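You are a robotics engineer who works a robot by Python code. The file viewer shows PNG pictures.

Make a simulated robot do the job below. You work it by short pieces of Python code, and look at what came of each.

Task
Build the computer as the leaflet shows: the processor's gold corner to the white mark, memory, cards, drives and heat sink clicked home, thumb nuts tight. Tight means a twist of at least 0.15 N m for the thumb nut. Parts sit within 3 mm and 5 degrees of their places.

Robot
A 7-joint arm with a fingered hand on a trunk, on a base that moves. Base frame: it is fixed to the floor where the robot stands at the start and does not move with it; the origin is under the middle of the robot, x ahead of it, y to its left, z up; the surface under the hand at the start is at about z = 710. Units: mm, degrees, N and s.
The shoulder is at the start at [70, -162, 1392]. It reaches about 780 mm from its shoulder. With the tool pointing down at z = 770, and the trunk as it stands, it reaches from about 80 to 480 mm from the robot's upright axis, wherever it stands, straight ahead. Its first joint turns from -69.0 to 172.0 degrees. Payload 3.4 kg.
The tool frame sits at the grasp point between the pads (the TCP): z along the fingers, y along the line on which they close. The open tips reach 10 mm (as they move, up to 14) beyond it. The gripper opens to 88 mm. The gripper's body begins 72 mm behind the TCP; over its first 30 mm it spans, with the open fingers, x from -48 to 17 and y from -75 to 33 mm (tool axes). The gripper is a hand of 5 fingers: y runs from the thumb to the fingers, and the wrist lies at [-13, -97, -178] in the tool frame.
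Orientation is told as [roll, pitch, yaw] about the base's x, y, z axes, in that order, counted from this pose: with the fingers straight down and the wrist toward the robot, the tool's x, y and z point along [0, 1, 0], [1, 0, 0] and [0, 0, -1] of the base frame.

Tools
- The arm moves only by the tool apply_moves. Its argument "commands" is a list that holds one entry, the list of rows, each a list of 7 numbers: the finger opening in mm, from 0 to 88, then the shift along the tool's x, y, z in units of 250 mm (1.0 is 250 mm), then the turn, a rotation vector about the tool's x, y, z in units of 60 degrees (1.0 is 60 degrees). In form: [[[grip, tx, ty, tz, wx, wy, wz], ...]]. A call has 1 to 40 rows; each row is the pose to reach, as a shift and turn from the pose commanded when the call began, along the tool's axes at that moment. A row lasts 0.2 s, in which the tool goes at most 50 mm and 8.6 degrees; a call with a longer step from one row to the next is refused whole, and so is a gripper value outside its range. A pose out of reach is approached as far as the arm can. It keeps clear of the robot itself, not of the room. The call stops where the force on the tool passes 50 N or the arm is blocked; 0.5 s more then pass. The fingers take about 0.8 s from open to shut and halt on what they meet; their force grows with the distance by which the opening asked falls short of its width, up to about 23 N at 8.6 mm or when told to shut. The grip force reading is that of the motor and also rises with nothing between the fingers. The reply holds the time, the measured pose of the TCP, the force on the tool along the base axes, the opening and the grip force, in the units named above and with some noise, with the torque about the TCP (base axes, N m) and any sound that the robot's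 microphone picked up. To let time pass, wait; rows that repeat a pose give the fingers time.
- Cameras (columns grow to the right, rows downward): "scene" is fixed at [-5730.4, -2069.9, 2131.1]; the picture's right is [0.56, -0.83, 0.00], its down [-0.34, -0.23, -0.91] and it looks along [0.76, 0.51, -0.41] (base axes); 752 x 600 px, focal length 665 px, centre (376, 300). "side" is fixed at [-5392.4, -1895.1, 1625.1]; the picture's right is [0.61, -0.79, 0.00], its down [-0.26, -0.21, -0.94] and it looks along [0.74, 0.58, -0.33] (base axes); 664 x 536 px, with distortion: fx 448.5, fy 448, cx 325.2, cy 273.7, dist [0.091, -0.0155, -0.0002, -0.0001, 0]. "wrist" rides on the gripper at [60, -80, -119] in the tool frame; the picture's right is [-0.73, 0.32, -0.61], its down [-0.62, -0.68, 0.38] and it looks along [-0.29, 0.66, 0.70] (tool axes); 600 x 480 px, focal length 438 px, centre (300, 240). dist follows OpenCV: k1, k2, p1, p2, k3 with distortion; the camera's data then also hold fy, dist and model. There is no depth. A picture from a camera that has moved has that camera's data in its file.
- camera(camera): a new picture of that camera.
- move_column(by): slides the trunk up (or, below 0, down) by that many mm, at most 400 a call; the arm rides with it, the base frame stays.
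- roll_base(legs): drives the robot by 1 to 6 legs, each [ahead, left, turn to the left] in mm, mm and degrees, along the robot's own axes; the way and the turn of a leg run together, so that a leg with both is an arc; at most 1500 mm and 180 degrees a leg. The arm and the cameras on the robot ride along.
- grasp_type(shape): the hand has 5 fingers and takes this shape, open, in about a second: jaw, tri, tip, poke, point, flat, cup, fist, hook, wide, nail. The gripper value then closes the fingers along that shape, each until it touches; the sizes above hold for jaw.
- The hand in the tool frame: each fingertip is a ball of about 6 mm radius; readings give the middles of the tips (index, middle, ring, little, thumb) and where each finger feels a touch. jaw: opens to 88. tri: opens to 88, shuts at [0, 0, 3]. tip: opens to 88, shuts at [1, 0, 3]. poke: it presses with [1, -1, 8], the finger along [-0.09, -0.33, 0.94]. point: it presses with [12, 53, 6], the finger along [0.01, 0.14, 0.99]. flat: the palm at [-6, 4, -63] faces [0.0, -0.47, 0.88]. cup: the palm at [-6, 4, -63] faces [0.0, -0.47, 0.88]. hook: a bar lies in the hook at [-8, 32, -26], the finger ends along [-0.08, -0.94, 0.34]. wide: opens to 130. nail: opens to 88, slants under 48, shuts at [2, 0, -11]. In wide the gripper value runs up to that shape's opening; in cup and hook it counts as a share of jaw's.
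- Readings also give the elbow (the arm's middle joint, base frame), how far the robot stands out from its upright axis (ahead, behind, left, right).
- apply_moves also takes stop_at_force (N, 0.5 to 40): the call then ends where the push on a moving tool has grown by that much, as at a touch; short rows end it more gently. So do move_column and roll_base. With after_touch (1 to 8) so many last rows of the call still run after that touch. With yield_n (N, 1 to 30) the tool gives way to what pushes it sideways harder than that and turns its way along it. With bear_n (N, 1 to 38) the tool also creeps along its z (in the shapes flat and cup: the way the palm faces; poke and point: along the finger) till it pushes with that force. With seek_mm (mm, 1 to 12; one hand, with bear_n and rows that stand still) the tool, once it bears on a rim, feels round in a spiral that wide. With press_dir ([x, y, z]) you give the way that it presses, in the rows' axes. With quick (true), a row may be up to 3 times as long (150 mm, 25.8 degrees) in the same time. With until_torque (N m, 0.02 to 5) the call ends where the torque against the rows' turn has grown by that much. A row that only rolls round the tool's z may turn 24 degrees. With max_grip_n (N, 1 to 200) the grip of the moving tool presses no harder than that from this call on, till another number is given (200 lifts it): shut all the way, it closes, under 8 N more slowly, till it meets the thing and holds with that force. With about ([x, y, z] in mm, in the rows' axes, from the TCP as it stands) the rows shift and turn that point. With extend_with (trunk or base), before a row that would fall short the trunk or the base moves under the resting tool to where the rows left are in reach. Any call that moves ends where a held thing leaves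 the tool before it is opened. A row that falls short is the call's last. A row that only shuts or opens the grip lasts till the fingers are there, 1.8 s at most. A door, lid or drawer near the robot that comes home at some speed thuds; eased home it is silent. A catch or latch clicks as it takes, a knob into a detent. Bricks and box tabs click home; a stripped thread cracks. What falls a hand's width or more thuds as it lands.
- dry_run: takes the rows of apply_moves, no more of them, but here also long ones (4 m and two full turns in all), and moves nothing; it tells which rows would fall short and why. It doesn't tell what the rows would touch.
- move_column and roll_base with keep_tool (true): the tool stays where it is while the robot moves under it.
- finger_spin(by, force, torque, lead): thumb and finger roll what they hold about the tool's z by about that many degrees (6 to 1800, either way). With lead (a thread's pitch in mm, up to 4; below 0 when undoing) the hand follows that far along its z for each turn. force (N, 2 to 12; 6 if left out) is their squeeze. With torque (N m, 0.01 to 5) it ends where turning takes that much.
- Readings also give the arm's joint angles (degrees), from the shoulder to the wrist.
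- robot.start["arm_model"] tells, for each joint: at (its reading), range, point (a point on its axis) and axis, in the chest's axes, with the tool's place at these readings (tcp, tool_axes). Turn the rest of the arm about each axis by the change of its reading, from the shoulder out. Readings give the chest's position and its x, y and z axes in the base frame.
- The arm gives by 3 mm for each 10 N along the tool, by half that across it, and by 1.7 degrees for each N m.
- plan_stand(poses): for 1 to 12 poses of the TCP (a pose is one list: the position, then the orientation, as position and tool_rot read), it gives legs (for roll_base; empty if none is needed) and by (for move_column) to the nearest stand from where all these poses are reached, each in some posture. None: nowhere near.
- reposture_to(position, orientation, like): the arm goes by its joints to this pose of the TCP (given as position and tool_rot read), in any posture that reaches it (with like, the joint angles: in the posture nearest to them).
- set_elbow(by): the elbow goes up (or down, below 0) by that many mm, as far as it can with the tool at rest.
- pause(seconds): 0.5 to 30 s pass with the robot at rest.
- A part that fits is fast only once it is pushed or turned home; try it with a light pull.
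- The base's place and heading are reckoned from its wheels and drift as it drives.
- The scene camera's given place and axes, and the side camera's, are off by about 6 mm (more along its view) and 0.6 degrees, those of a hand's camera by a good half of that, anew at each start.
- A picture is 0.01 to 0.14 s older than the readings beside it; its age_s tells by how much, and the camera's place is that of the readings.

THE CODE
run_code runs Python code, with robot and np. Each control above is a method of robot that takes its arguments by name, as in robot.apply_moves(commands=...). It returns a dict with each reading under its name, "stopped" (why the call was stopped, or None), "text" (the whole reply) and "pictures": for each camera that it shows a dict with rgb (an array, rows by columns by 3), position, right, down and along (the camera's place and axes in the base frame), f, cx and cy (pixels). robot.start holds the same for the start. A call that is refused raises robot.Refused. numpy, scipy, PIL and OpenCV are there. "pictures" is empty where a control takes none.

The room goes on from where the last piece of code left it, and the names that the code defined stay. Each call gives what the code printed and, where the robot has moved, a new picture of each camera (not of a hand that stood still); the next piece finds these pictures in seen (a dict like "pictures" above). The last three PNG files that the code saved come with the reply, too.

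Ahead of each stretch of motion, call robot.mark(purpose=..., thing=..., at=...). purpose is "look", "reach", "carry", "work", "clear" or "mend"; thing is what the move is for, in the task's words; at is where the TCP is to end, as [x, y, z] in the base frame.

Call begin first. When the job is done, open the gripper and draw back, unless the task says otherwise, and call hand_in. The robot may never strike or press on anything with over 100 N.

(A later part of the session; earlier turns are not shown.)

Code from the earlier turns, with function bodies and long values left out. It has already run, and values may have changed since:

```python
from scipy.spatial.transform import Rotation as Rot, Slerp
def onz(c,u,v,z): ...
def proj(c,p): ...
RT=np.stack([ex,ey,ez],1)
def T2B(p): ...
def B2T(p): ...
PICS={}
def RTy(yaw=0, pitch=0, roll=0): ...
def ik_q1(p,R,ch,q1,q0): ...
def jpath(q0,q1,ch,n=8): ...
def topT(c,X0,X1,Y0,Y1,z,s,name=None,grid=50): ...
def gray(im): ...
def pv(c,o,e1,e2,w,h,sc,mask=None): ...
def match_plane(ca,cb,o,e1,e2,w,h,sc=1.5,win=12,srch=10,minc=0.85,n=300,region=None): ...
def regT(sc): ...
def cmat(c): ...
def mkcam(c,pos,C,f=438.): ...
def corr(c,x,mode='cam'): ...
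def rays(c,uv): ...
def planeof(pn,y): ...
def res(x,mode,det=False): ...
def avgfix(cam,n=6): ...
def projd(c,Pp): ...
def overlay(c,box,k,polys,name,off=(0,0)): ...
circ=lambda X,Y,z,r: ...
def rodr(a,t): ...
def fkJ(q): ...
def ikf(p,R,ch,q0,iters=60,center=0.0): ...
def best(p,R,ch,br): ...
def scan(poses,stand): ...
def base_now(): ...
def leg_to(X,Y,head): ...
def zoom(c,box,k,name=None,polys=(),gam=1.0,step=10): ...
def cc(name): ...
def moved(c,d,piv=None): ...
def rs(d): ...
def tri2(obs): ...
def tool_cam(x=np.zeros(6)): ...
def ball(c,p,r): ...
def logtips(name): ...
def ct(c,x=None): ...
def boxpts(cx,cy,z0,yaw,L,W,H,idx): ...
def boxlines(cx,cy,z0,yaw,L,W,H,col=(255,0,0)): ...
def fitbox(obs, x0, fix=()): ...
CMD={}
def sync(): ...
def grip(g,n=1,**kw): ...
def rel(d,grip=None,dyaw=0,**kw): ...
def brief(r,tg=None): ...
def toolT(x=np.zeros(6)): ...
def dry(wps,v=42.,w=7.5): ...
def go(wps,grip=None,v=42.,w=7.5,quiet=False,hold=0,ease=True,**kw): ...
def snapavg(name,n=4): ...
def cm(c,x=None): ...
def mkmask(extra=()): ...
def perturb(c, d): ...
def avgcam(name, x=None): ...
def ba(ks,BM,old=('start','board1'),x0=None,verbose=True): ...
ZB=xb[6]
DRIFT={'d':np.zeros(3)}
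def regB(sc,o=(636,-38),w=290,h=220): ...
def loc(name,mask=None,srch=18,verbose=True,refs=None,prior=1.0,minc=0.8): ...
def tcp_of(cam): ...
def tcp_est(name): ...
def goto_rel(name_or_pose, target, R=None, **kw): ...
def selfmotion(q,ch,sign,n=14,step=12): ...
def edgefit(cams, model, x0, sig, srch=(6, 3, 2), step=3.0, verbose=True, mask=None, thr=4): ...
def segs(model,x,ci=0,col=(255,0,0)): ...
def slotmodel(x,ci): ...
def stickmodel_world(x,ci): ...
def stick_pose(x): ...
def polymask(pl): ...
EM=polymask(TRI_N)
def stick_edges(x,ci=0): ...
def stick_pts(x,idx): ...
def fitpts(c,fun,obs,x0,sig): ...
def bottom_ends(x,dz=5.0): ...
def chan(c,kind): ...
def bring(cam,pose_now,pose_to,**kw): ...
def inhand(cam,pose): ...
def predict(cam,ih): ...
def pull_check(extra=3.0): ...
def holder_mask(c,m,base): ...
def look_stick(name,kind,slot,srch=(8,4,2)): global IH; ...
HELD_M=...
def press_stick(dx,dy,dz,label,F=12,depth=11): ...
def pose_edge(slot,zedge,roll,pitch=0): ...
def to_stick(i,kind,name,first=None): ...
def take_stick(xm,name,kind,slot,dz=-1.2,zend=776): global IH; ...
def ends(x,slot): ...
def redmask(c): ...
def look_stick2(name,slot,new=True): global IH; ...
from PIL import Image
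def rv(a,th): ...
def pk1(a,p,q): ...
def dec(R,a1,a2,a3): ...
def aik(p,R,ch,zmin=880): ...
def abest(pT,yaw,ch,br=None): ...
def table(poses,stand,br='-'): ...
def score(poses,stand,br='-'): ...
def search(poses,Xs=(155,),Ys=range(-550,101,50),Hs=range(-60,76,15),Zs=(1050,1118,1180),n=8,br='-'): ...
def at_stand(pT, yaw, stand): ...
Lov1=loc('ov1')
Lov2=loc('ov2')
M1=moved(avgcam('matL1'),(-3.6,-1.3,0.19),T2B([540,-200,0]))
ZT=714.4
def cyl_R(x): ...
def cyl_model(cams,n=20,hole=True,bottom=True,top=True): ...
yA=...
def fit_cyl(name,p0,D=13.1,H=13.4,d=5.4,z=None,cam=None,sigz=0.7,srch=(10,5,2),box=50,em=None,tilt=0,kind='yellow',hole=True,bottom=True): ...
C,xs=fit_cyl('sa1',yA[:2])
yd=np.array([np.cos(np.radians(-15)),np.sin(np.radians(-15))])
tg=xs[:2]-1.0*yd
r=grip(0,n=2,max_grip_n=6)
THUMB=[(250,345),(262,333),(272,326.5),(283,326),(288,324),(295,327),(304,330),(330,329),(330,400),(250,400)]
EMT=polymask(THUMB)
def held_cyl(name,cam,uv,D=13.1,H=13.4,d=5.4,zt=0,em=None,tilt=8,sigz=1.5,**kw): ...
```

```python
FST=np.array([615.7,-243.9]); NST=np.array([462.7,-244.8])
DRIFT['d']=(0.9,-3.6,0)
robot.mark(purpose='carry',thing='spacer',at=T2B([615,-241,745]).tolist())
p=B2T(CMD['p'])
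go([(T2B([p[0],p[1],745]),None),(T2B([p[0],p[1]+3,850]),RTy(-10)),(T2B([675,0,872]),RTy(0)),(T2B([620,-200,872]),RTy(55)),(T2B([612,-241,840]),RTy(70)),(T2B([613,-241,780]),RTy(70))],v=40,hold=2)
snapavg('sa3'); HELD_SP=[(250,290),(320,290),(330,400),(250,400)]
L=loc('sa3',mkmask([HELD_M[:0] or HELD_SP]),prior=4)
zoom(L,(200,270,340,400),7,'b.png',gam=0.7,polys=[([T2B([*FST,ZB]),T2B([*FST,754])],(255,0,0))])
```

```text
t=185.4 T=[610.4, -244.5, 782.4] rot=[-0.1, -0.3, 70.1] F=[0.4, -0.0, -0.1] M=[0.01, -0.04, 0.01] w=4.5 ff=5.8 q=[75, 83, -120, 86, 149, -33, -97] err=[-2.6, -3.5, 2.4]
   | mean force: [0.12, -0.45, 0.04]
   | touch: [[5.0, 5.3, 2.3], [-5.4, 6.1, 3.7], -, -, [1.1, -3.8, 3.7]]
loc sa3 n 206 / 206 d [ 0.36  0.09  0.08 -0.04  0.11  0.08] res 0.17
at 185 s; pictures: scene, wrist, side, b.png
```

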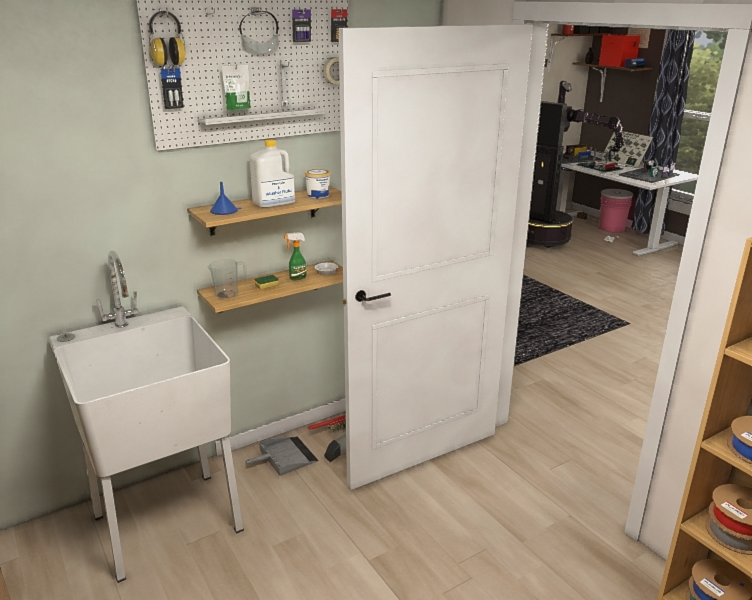

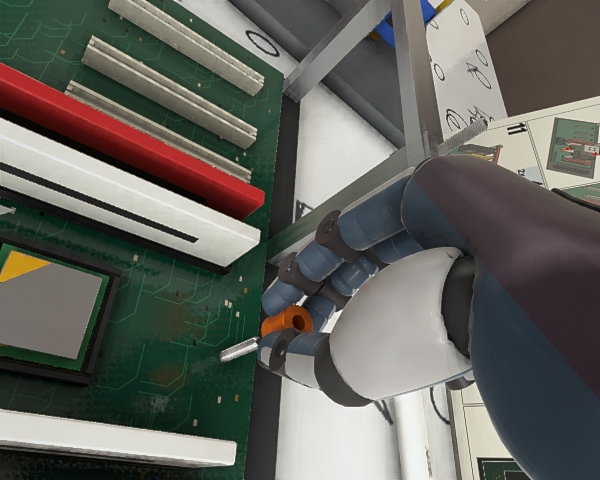

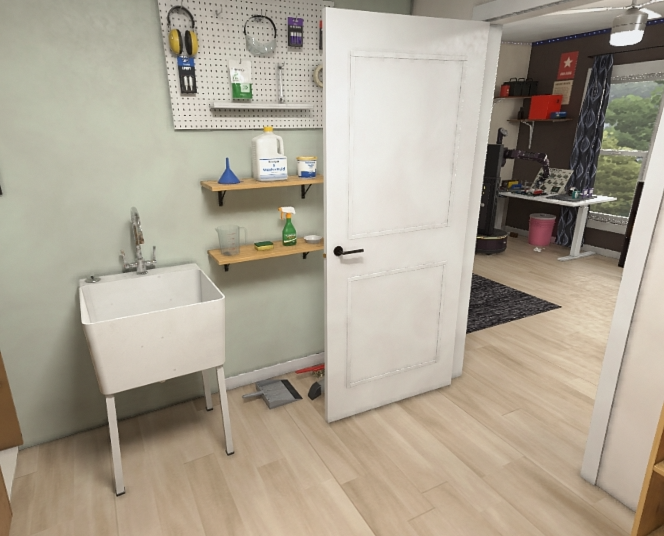

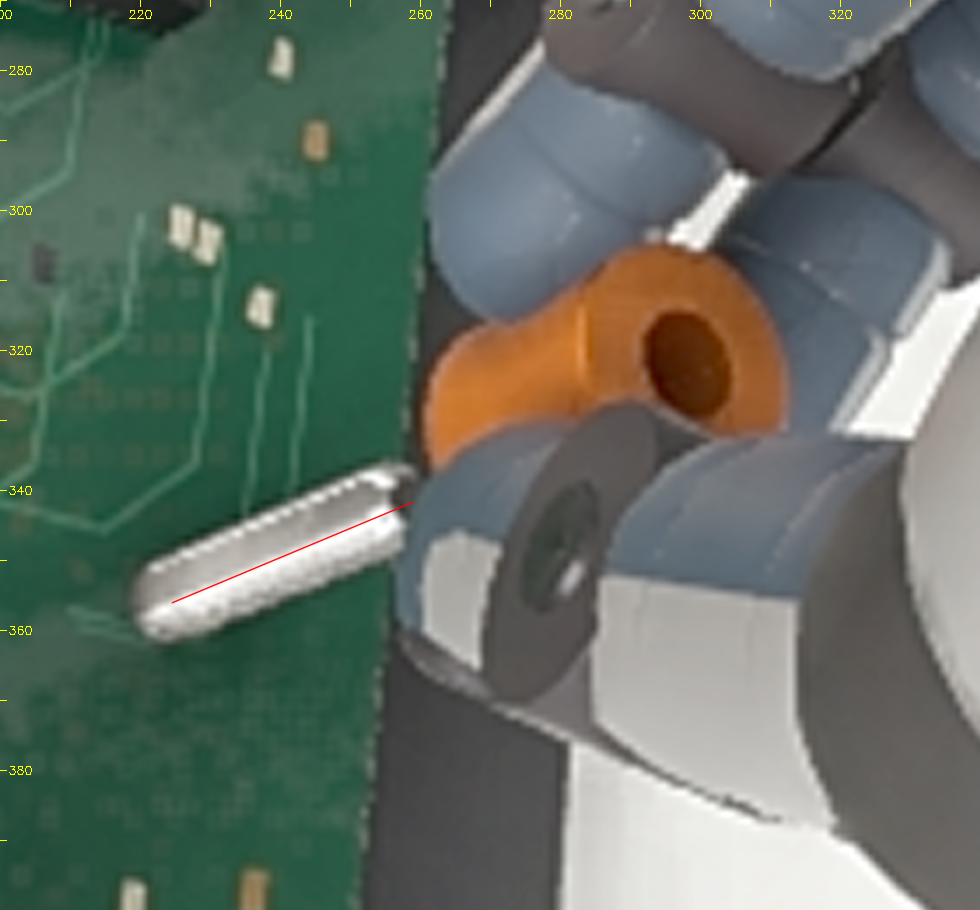

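```python
def fit_stud(cams,p0,z0,z1,D=5,fitD=True):
    def m(y,ci):
        return cyl_model(cams,n=12,hole=False,top=False)([y[0],y[1],z1-2,0,0,y[2],z1-2-z0,1],ci)
    for c in cams: c['emask']=EM
    y=edgefit(cams,m,[*p0,D],[1.5,1.5,0.5 if fitD else 0],srch=(3,2,1.5),step=1.5); return y,m
L['emask']=EMT
y,m=fit_stud([L,Lov2],FST,ZB,754)
y2,m2=fit_stud([PICS['w0d']['loc'],PICS['r3b']['loc'],Lov1],NST,ZB,754)
xs,bot=held_cyl('sa3',L,(298,321.7),zt=2.5,sigz=0.5)
ims=[]
for c,P in((Lov2,y),(PICS['w0d']['loc'],y2),(Lov1,y2)):
    u,v=proj(c,T2B([*P[:2],742])).astype(int)
    ims.append(zoom(c,(u-30,v-30,u+30,v+30),7,None,gam=0.8,polys=[([T2B([*P[:2],z])],(255,0,0)) for z in(ZB,750,754)]))
Image.fromarray(np.hstack(ims)).save('b.png')
```

```text
edgefit [ 615.56 -243.72    5.2 ] n 82 med 0.08
edgefit [ 462.82 -244.63    4.85] n 180 med 0.23
edgefit [ 611.76 -245.23  785.45    1.51   -2.91   13.1    13.4     5.4 ] n 55 med 0.27
top in tool [ 1.25  2.16 -2.67] bottom [ 1.36  1.36 10.71] axis in tool [-0.4  3.4] bottom T [ 611.41 -245.91  772.07]
at 185 s; pictures: a.png, b.png
```

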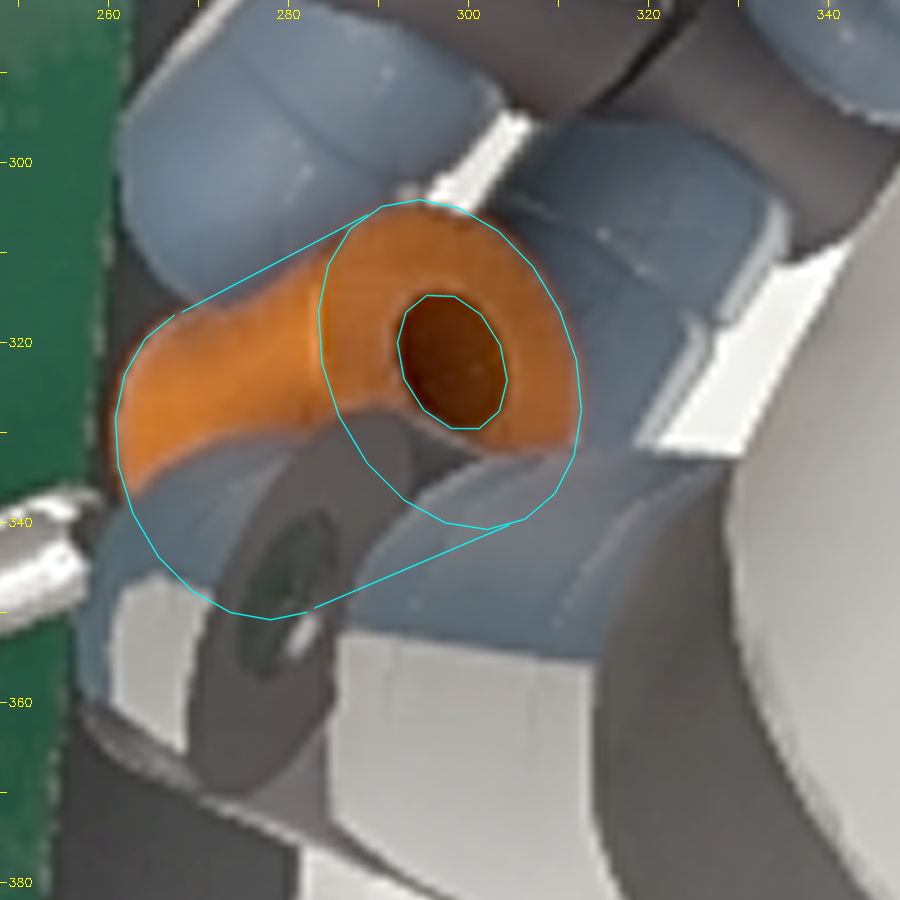

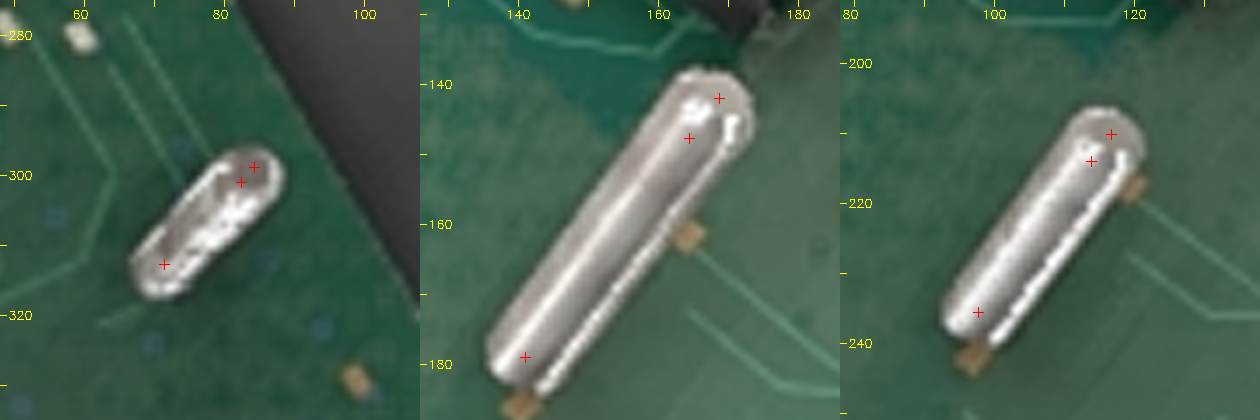

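```python
FST=np.array([615.56,-243.72]); NST=np.array([462.82,-244.63]); ZS=753.4
def upright(x,k=1.0):
    a=cyl_R(x)[:,2]; w=np.cross([0,0,1],a)*k; return Rot.from_rotvec(w).as_matrix()
bring(L,(bot,upright(xs,0.8)),(np.array([*FST,ZS+2.5]),np.eye(3)),v=7,w=2,hold=2)
snapavg('sa4'); L=loc('sa4',mkmask([HELD_SP]),prior=2)
xs,bot=held_cyl('sa4',L,(298,321.7),zt=2.3,sigz=0.4); print('offset',(bot-[*FST,ZS]).round(2))
```

```text
t=186.6 T=[617.5, -240.3, 765.6] rot=[-0.5, -2.6, 70.1] F=[0.9, 0.3, 1.2] M=[0.04, -0.01, 0.03] w=4.5 ff=5.9 q=[64, 80, -112, 82, 157, -34, -106] err=[0.5, -1.0, 1.8]
   | mean force: [0.26, 0.21, 2.04]
   | touch: [[4.7, 5.4, 3.6], [-5.3, 6.5, 3.6], -, -, [1.3, -4.5, 2.8]]
loc sa4 n 141 / 141 d [-0.09  0.23 -0.31  0.01  0.17  0.17] res 0.2
edgefit [ 617.65 -241.25  769.63    1.68   -1.77   13.1    13.4     5.4 ] n 59 med 0.26
top in tool [ 1.44  2.03 -3.67] bottom [1.75 0.91 9.68] axis in tool [-1.3  4.8] bottom T [ 617.26 -241.66  756.24]
offset [1.7  2.06 2.84]
at 187 s; pictures: scene, wrist, side, a.png
```

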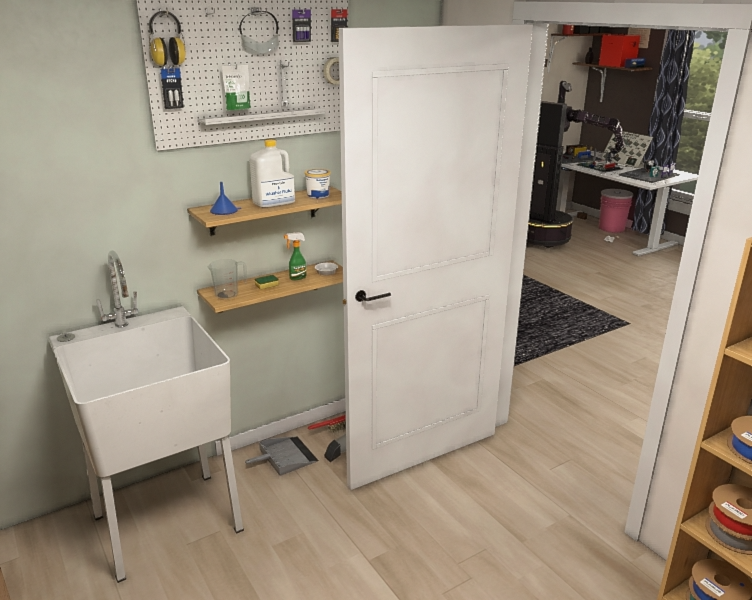

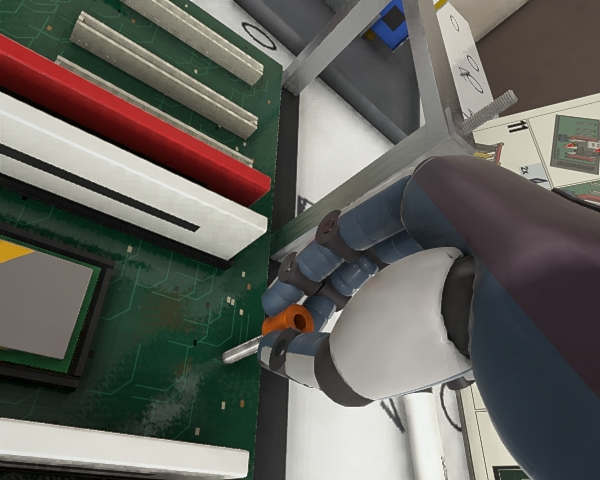

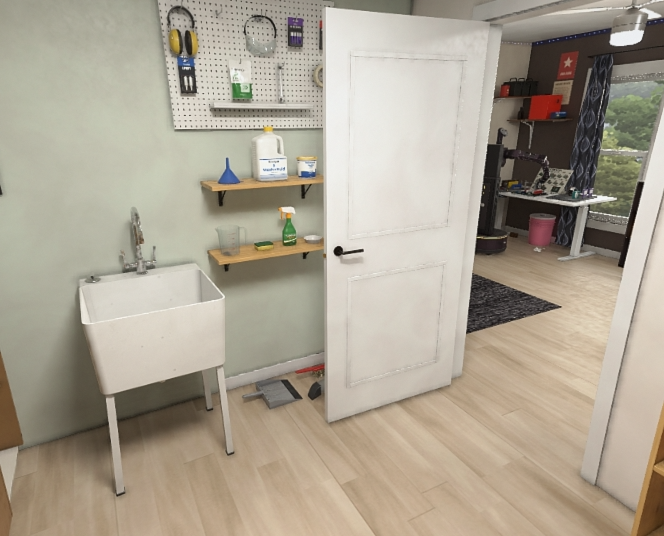

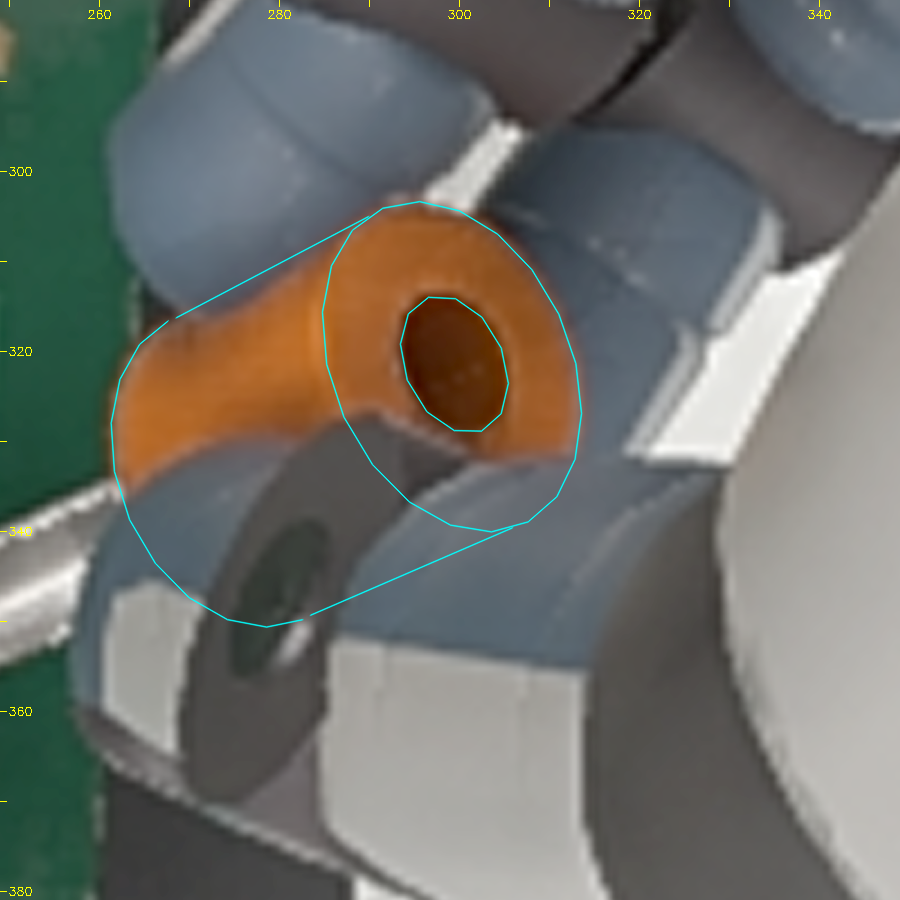

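```python
zt=ZS+13.4-B2T(tcp_of(L)[0])[2]; print(zt)
xs,bot=held_cyl('sa4',L,(299.5,321.3),D=13.3,zt=zt,sigz=0.02); print('offset',(bot-[*FST,ZS]).round(2))
L['emask']=EMT; y,m=fit_stud([L],FST,ZB,748,fitD=False)
zoom(L,(200,270,340,400),7,'b.png',gam=0.7,polys=[([T2B([*FST,ZB]),T2B([*FST,ZS])],(255,0,0)),([T2B(bot),T2B(xs[:3])],(0,255,255))])
```

```text
0.9222560346904629
edgefit [ 619.82 -239.68  766.8     1.52   -1.24   13.3    13.4     5.4 ] n 57 med 0.39
top in tool [-0.05  4.11 -0.74] bottom [ 0.26  3.12 12.62] axis in tool [-1.3  4.2] bottom T [ 619.47 -239.97  753.41]
offset [3.91 3.75 0.01]
edgefit [ 615.33 -243.82    5.  ] n 41 med 0.24
at 187 s; pictures: a.png, b.png
```

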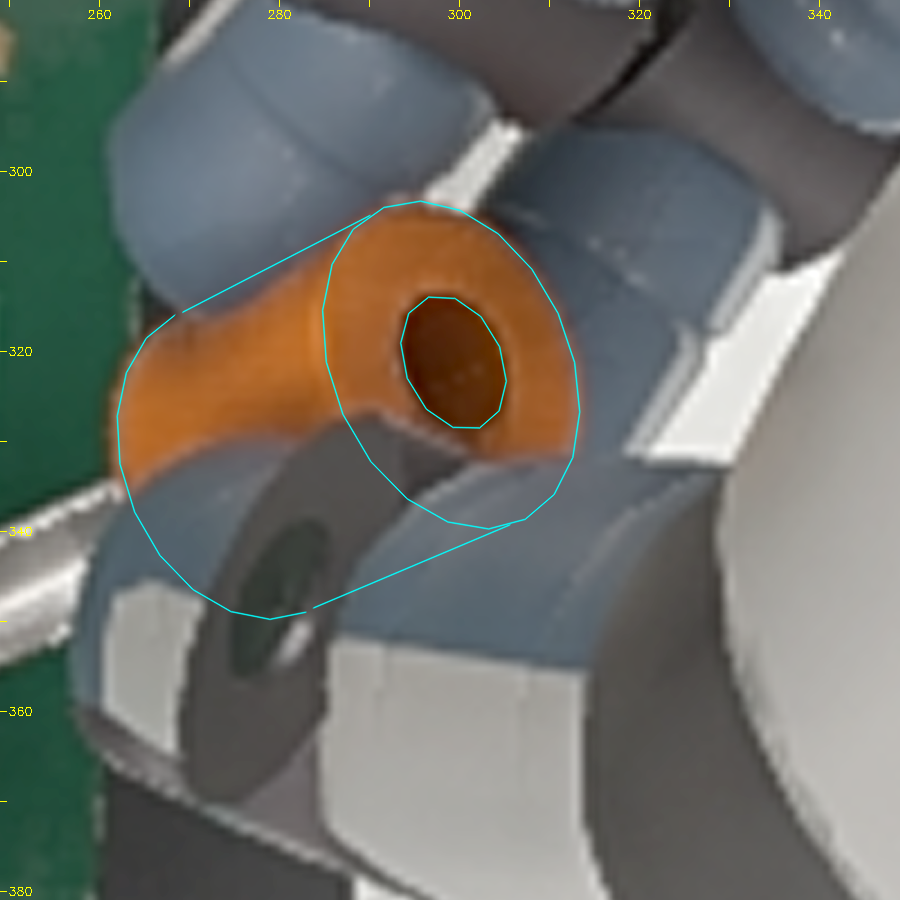

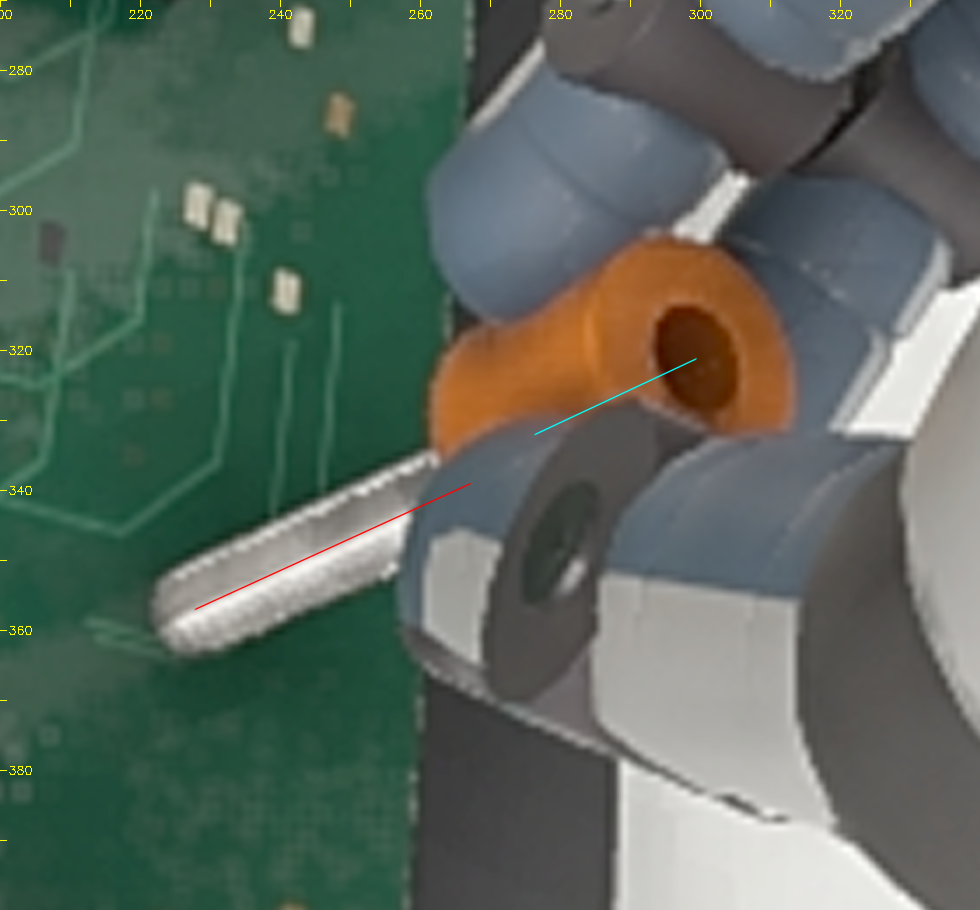

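```python
robot.mark(purpose='work',thing='spacer',at=T2B([*FST,745]).tolist())
r=rel([-3.0,-3.0,0],v=0.8,bear_n=2,hold=2)
snapavg('sa5'); L=loc('sa5',mkmask([HELD_SP]),prior=2)
xs,bot=held_cyl('sa5',L,(299.5,321.3),D=13.2,zt=2,sigz=0.3); print('offset',(bot-[*FST,ZS]).round(2))
zoom(L,(200,270,340,400),7,'b.png',gam=0.7,polys=[([T2B([*FST,ZB]),T2B([*FST,ZS])],(255,0,0)),([T2B(bot),T2B(xs[:3])],(0,255,255))])
```

```text
t=188.8 T=[613.2, -243.3, 764.1] rot=[-0.5, -2.6, 70.1] F=[0.5, 0.4, 0.1] M=[0.04, -0.02, 0.01] w=4.5 ff=6.0 q=[63, 80, -111, 82, 158, -34, -107] err=[-0.7, -1.0, -0.1]
   | mean force: [0.18, -0.08, -0.1]
   | touch: [[4.9, 5.3, 2.4], [-5.6, 6.1, 3.2], -, -, [1.0, -3.7, 3.4]]
loc sa5 n 136 / 136 d [ 0.3   1.12 -0.02 -0.09  0.15  0.19] res 0.19
edgefit [ 614.57 -243.87  766.21    1.06   -0.98   13.2    13.4     5.4 ] n 56 med 0.29
top in tool [ 0.84  2.86 -2.01] bottom [ 1.08  1.98 11.36] axis in tool [-1.   3.8] bottom T [ 614.32 -244.1   752.81]
offset [-1.24 -0.38 -0.59]
at 189 s; pictures: scene, wrist, side, a.png, b.png
```

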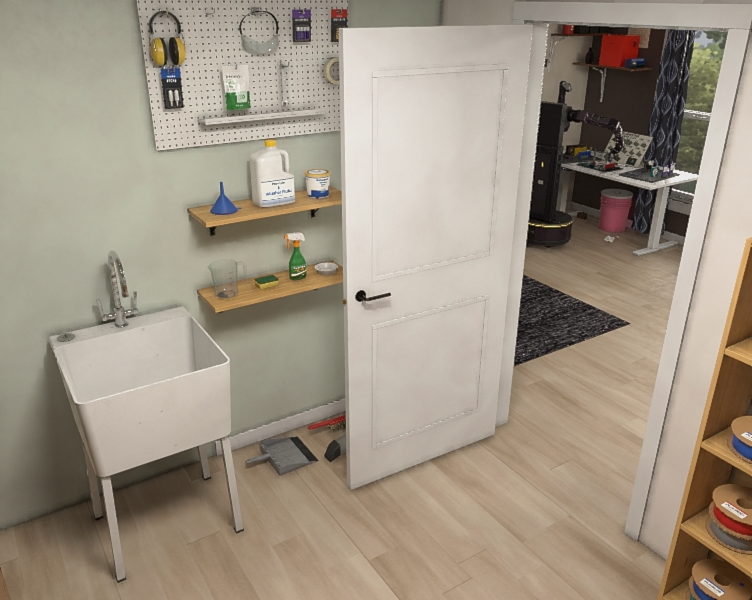

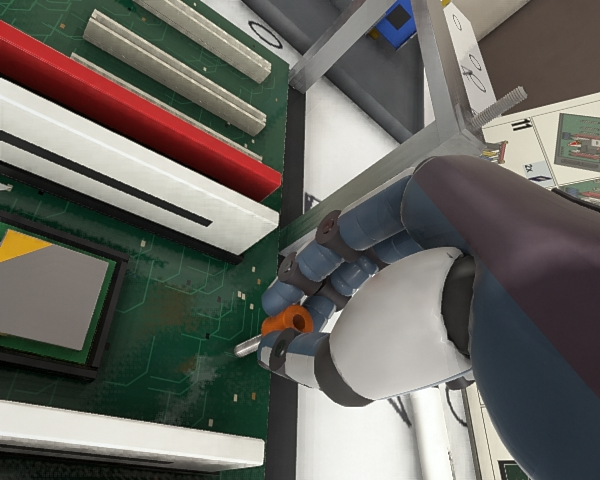

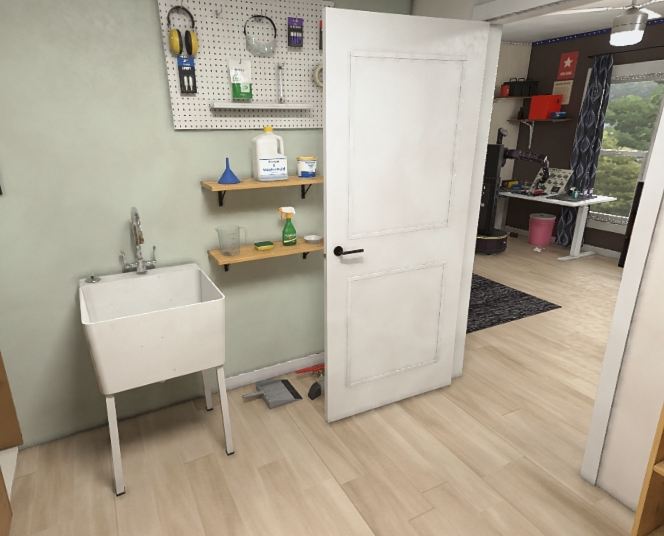

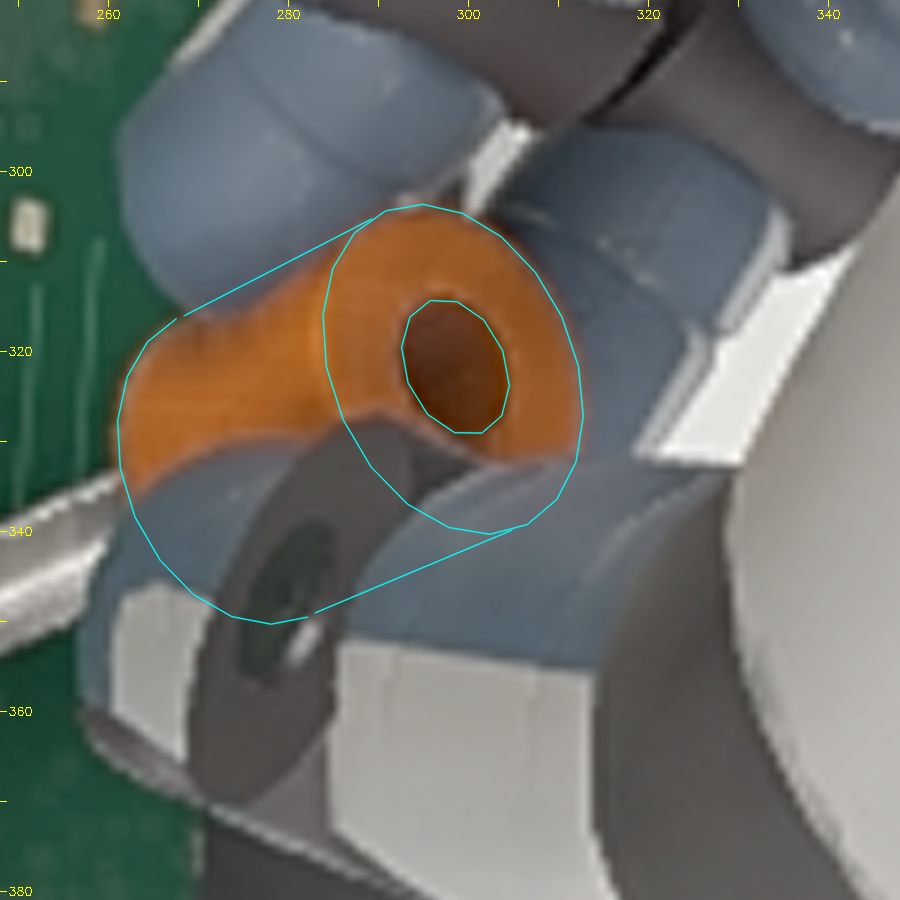

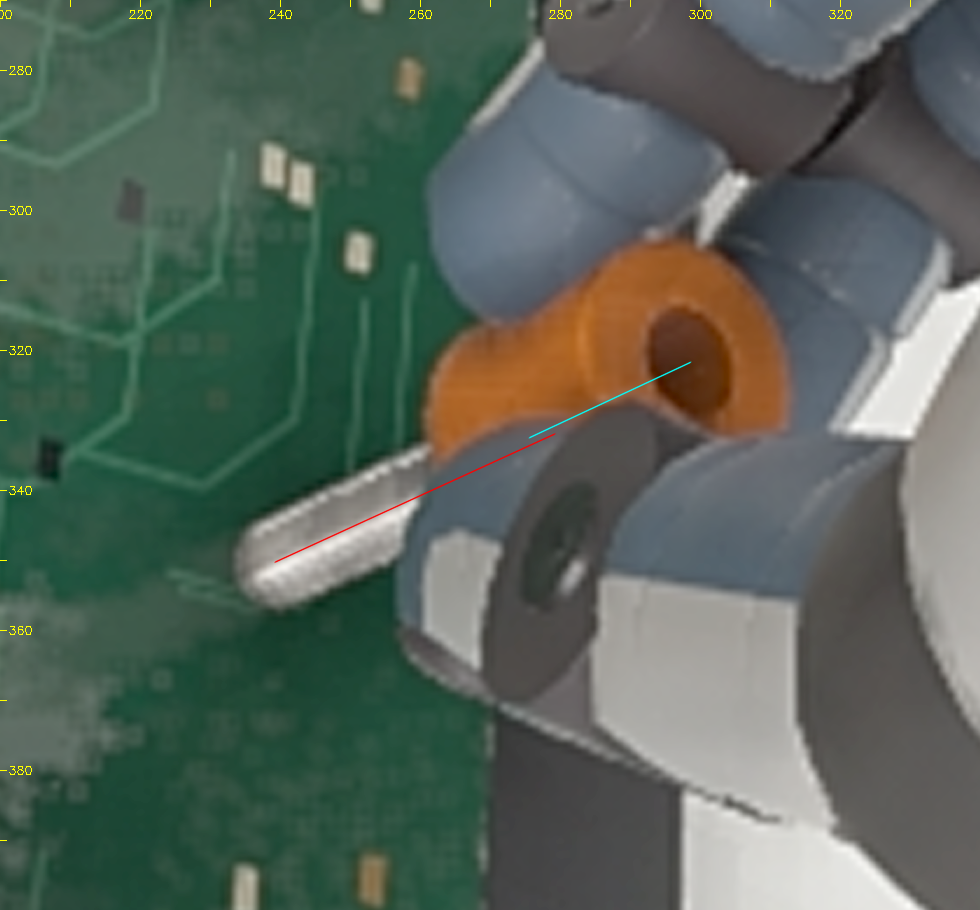

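```python
r=rel([0.5,0.3,-27],v=5,stop_at_force=3.5,hold=1)
snapavg('sa6'); L=loc('sa6',mkmask([HELD_SP]),prior=2)
zoom(L,(200,270,340,400),7,'b.png',gam=0.7,polys=[([T2B([*FST,ZB]),T2B([*FST,ZS])],(255,0,0)),([T2B([*FST,ZB+13.4])],(0,255,255))])
```

```text
t=190.6 T=[614.6, -242.5, 737.8] rot=[-0.5, -2.7, 70.2] F=[1.5, -1.4, 0.8] M=[-0.02, 0.04, 0.0] w=4.5 ff=6.1 q=[51, 77, -101, 76, 160, -34, -111] err=[0.2, -0.5, 0.6]
   | touch: [[5.0, 4.9, 3.3], [-4.3, 5.5, 3.0], -, -, [1.6, -4.8, 2.9]]
loc sa6 n 65 / 65 d [-0.02  0.32 -0.24  0.01  0.03  0.05] res 0.33
at 191 s; pictures: scene, wrist, side, b.png
```

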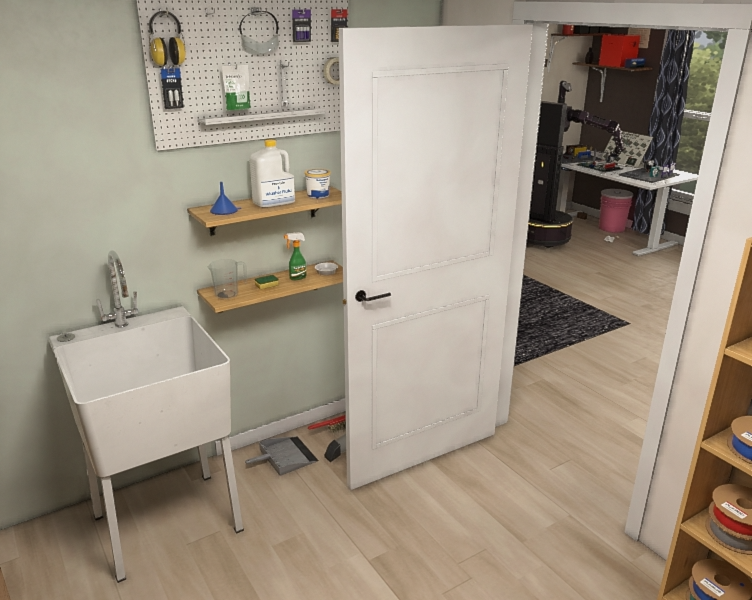

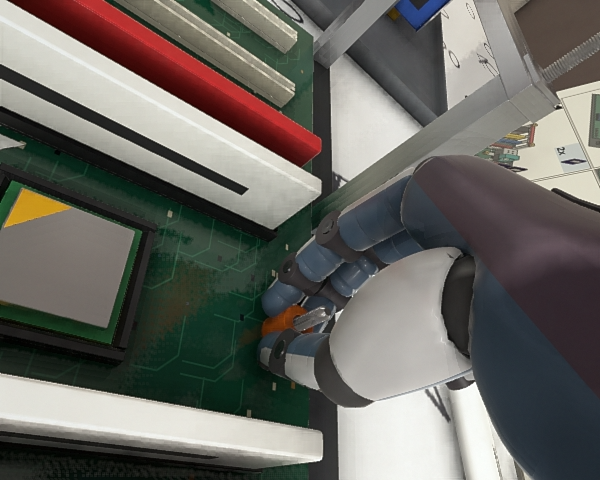

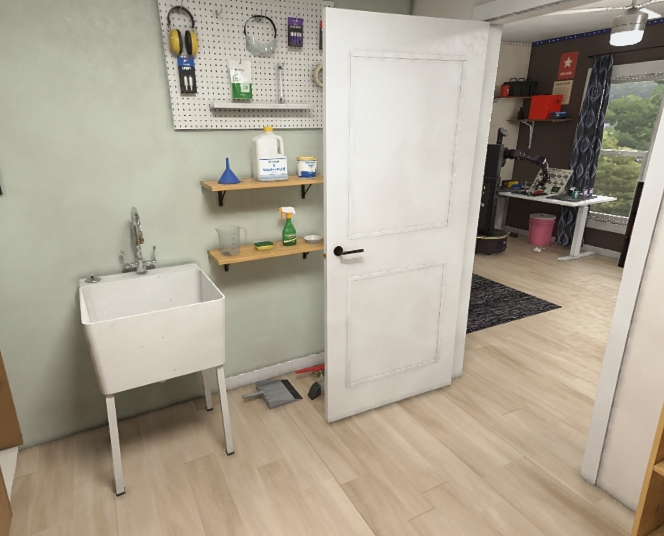

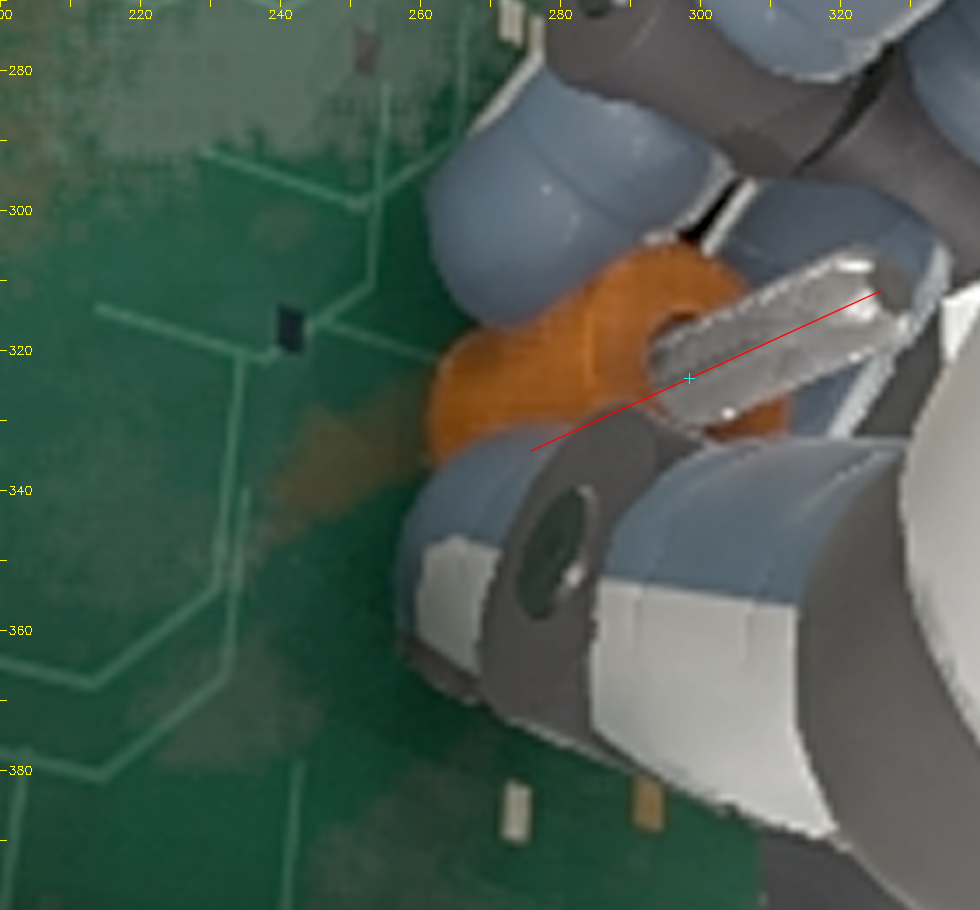

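```python
pB=B2T(onz(M1,23.3,12,ZT+13.4)); print(pB); pB=pB[:2]+[-0.9,3.6]
robot.mark(purpose='clear',thing='spacer',at=T2B([614,-242,800]).tolist())
grip(21)
robot.mark(purpose='reach',thing='spacer',at=T2B([*pB,727]).tolist())
p=B2T(CMD['p'])
go([(T2B([p[0],p[1],790]),None,22),(T2B([560,-215,815]),RTy(72),26),(T2B([490,-50,830]),RTy(75),26),(T2B([pB[0],150,835]),RTy(80),26)],hold=1)
snapavg('sb0'); C=avgcam('sb0')
Image.fromarray(C['rgb']).resize((1200,960),Image.LANCZOS).save('a.png')
```

```text
[471.2059573  307.30482688 727.8       ]
t=191.9 T=[614.2, -242.6, 737.6] rot=[-0.5, -2.6, 70.1] F=[-0.5, 1.3, 1.4] M=[0.01, 0.02, 0.04] w=24.8 ff=0.0 q=[51, 77, -101, 77, 160, -34, -111]
   | mean force: [0.27, -0.03, 2.06]
   | touch: [-, -, -, -, [2.9, -22.0, 9.6]]
t=195.0 T=[470.4, 147.5, 831.9] rot=[0.1, 0.2, 80.1] F=[0.4, -0.4, 0.4] M=[-0.04, 0.02, 0.01] w=25.9 ff=0.0 q=[50, 39, -85, 129, 37, -60, 27] err=[0.1, -2.5, -3.1]
at 195 s; pictures: scene, wrist, side, a.png
```

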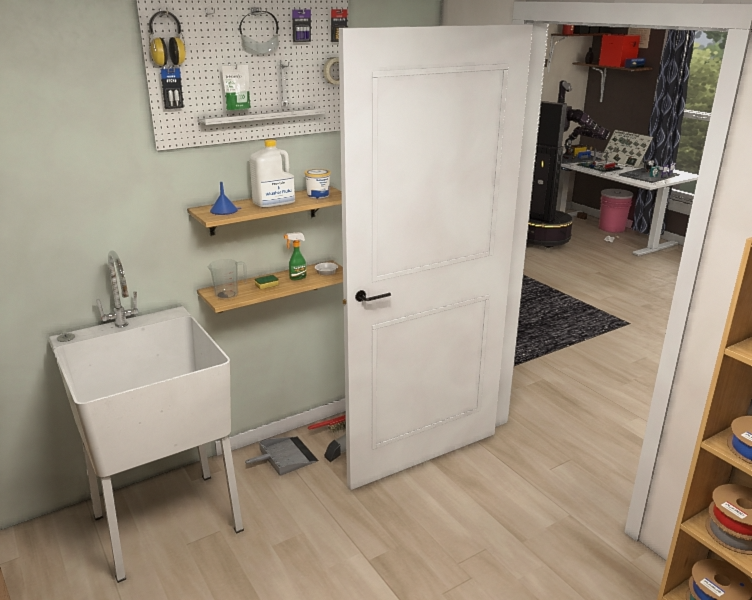

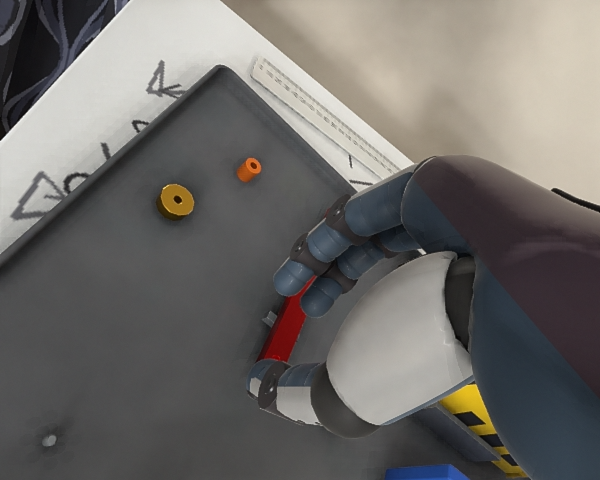

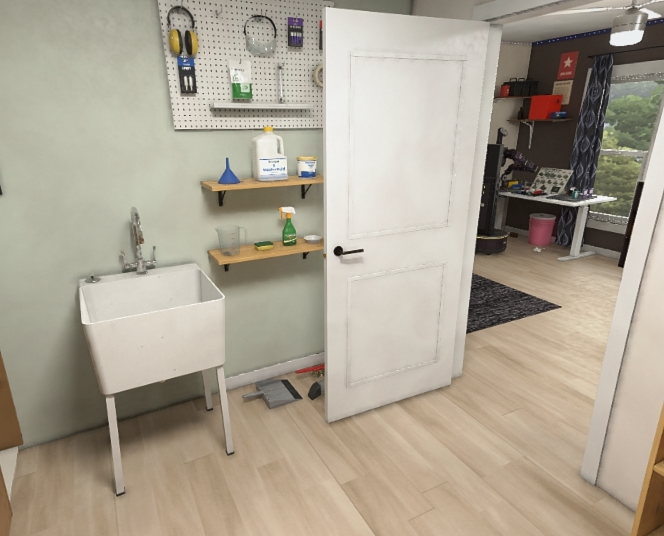

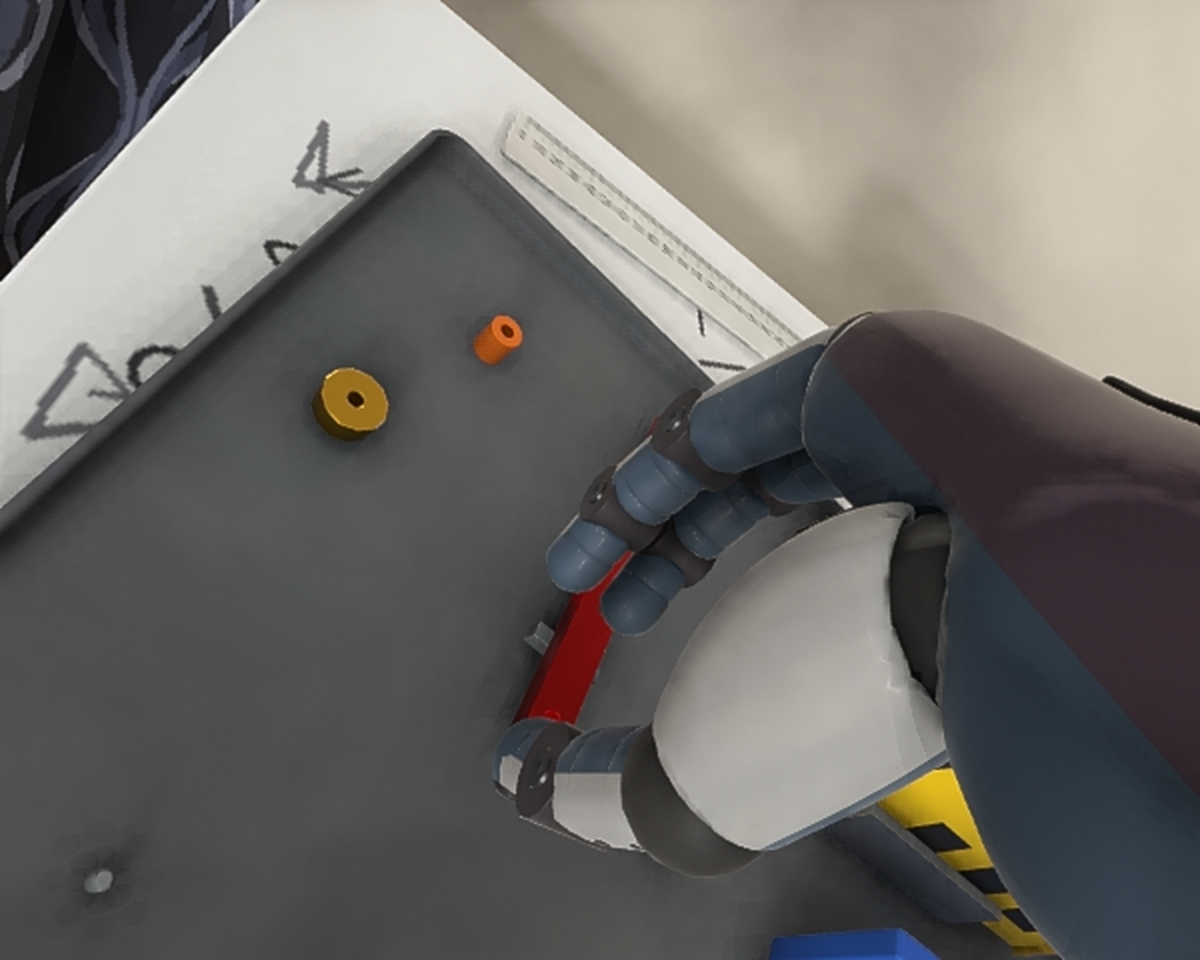

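```python
for nm,cam,pts in (('ov1',Lov1,[(299,43),(384,82),(405,41),(313,56),(272,2)]),('sb0',C,[(178,200),(253.5,165),(49,440)]),('M1',M1,[(125.5,169),(148.5,55)])):
    for uv in pts: print(nm,uv,B2T(onz(cam,*uv,725)).round(1))
a=topT(C,340,660,-20,420,720,2.2); b=topT(Lov1,340,660,-20,420,720,2.2)
Image.fromarray(np.vstack([a,b])).save('a.png')
Image.fromarray(np.hstack([zoom(C,(20,410,80,470),8,gam=0.7),zoom(C,(145,172,205,232),8,gam=0.7),zoom(Lov1,(275,20,335,80),8,gam=0.7)])).save('b.png')
Image.fromarray(PICS['start']['rgb']).resize((1200,960),Image.LANCZOS).save('c.png')
```

```text
ov1 (299, 43) [476.9  71.4 725. ]
ov1 (384, 82) [584.2 164.6 725. ]
ov1 (405, 41) [591.6 328.  725. ]
ov1 (313, 56) [496.   73.9 725. ]
ov1 (272, 2) [430.6  91.6 725. ]
sb0 (178, 200) [434.3 251.  725. ]
sb0 (253.5, 165) [472.8 315.7 725. ]
sb0 (49, 440) [429.9 106.  725. ]
M1 (125.5, 169) [587.7 166.9 725. ]
M1 (148.5, 55) [594.7 332.7 725. ]
at 195 s; pictures: a.png, b.png, c.png
```

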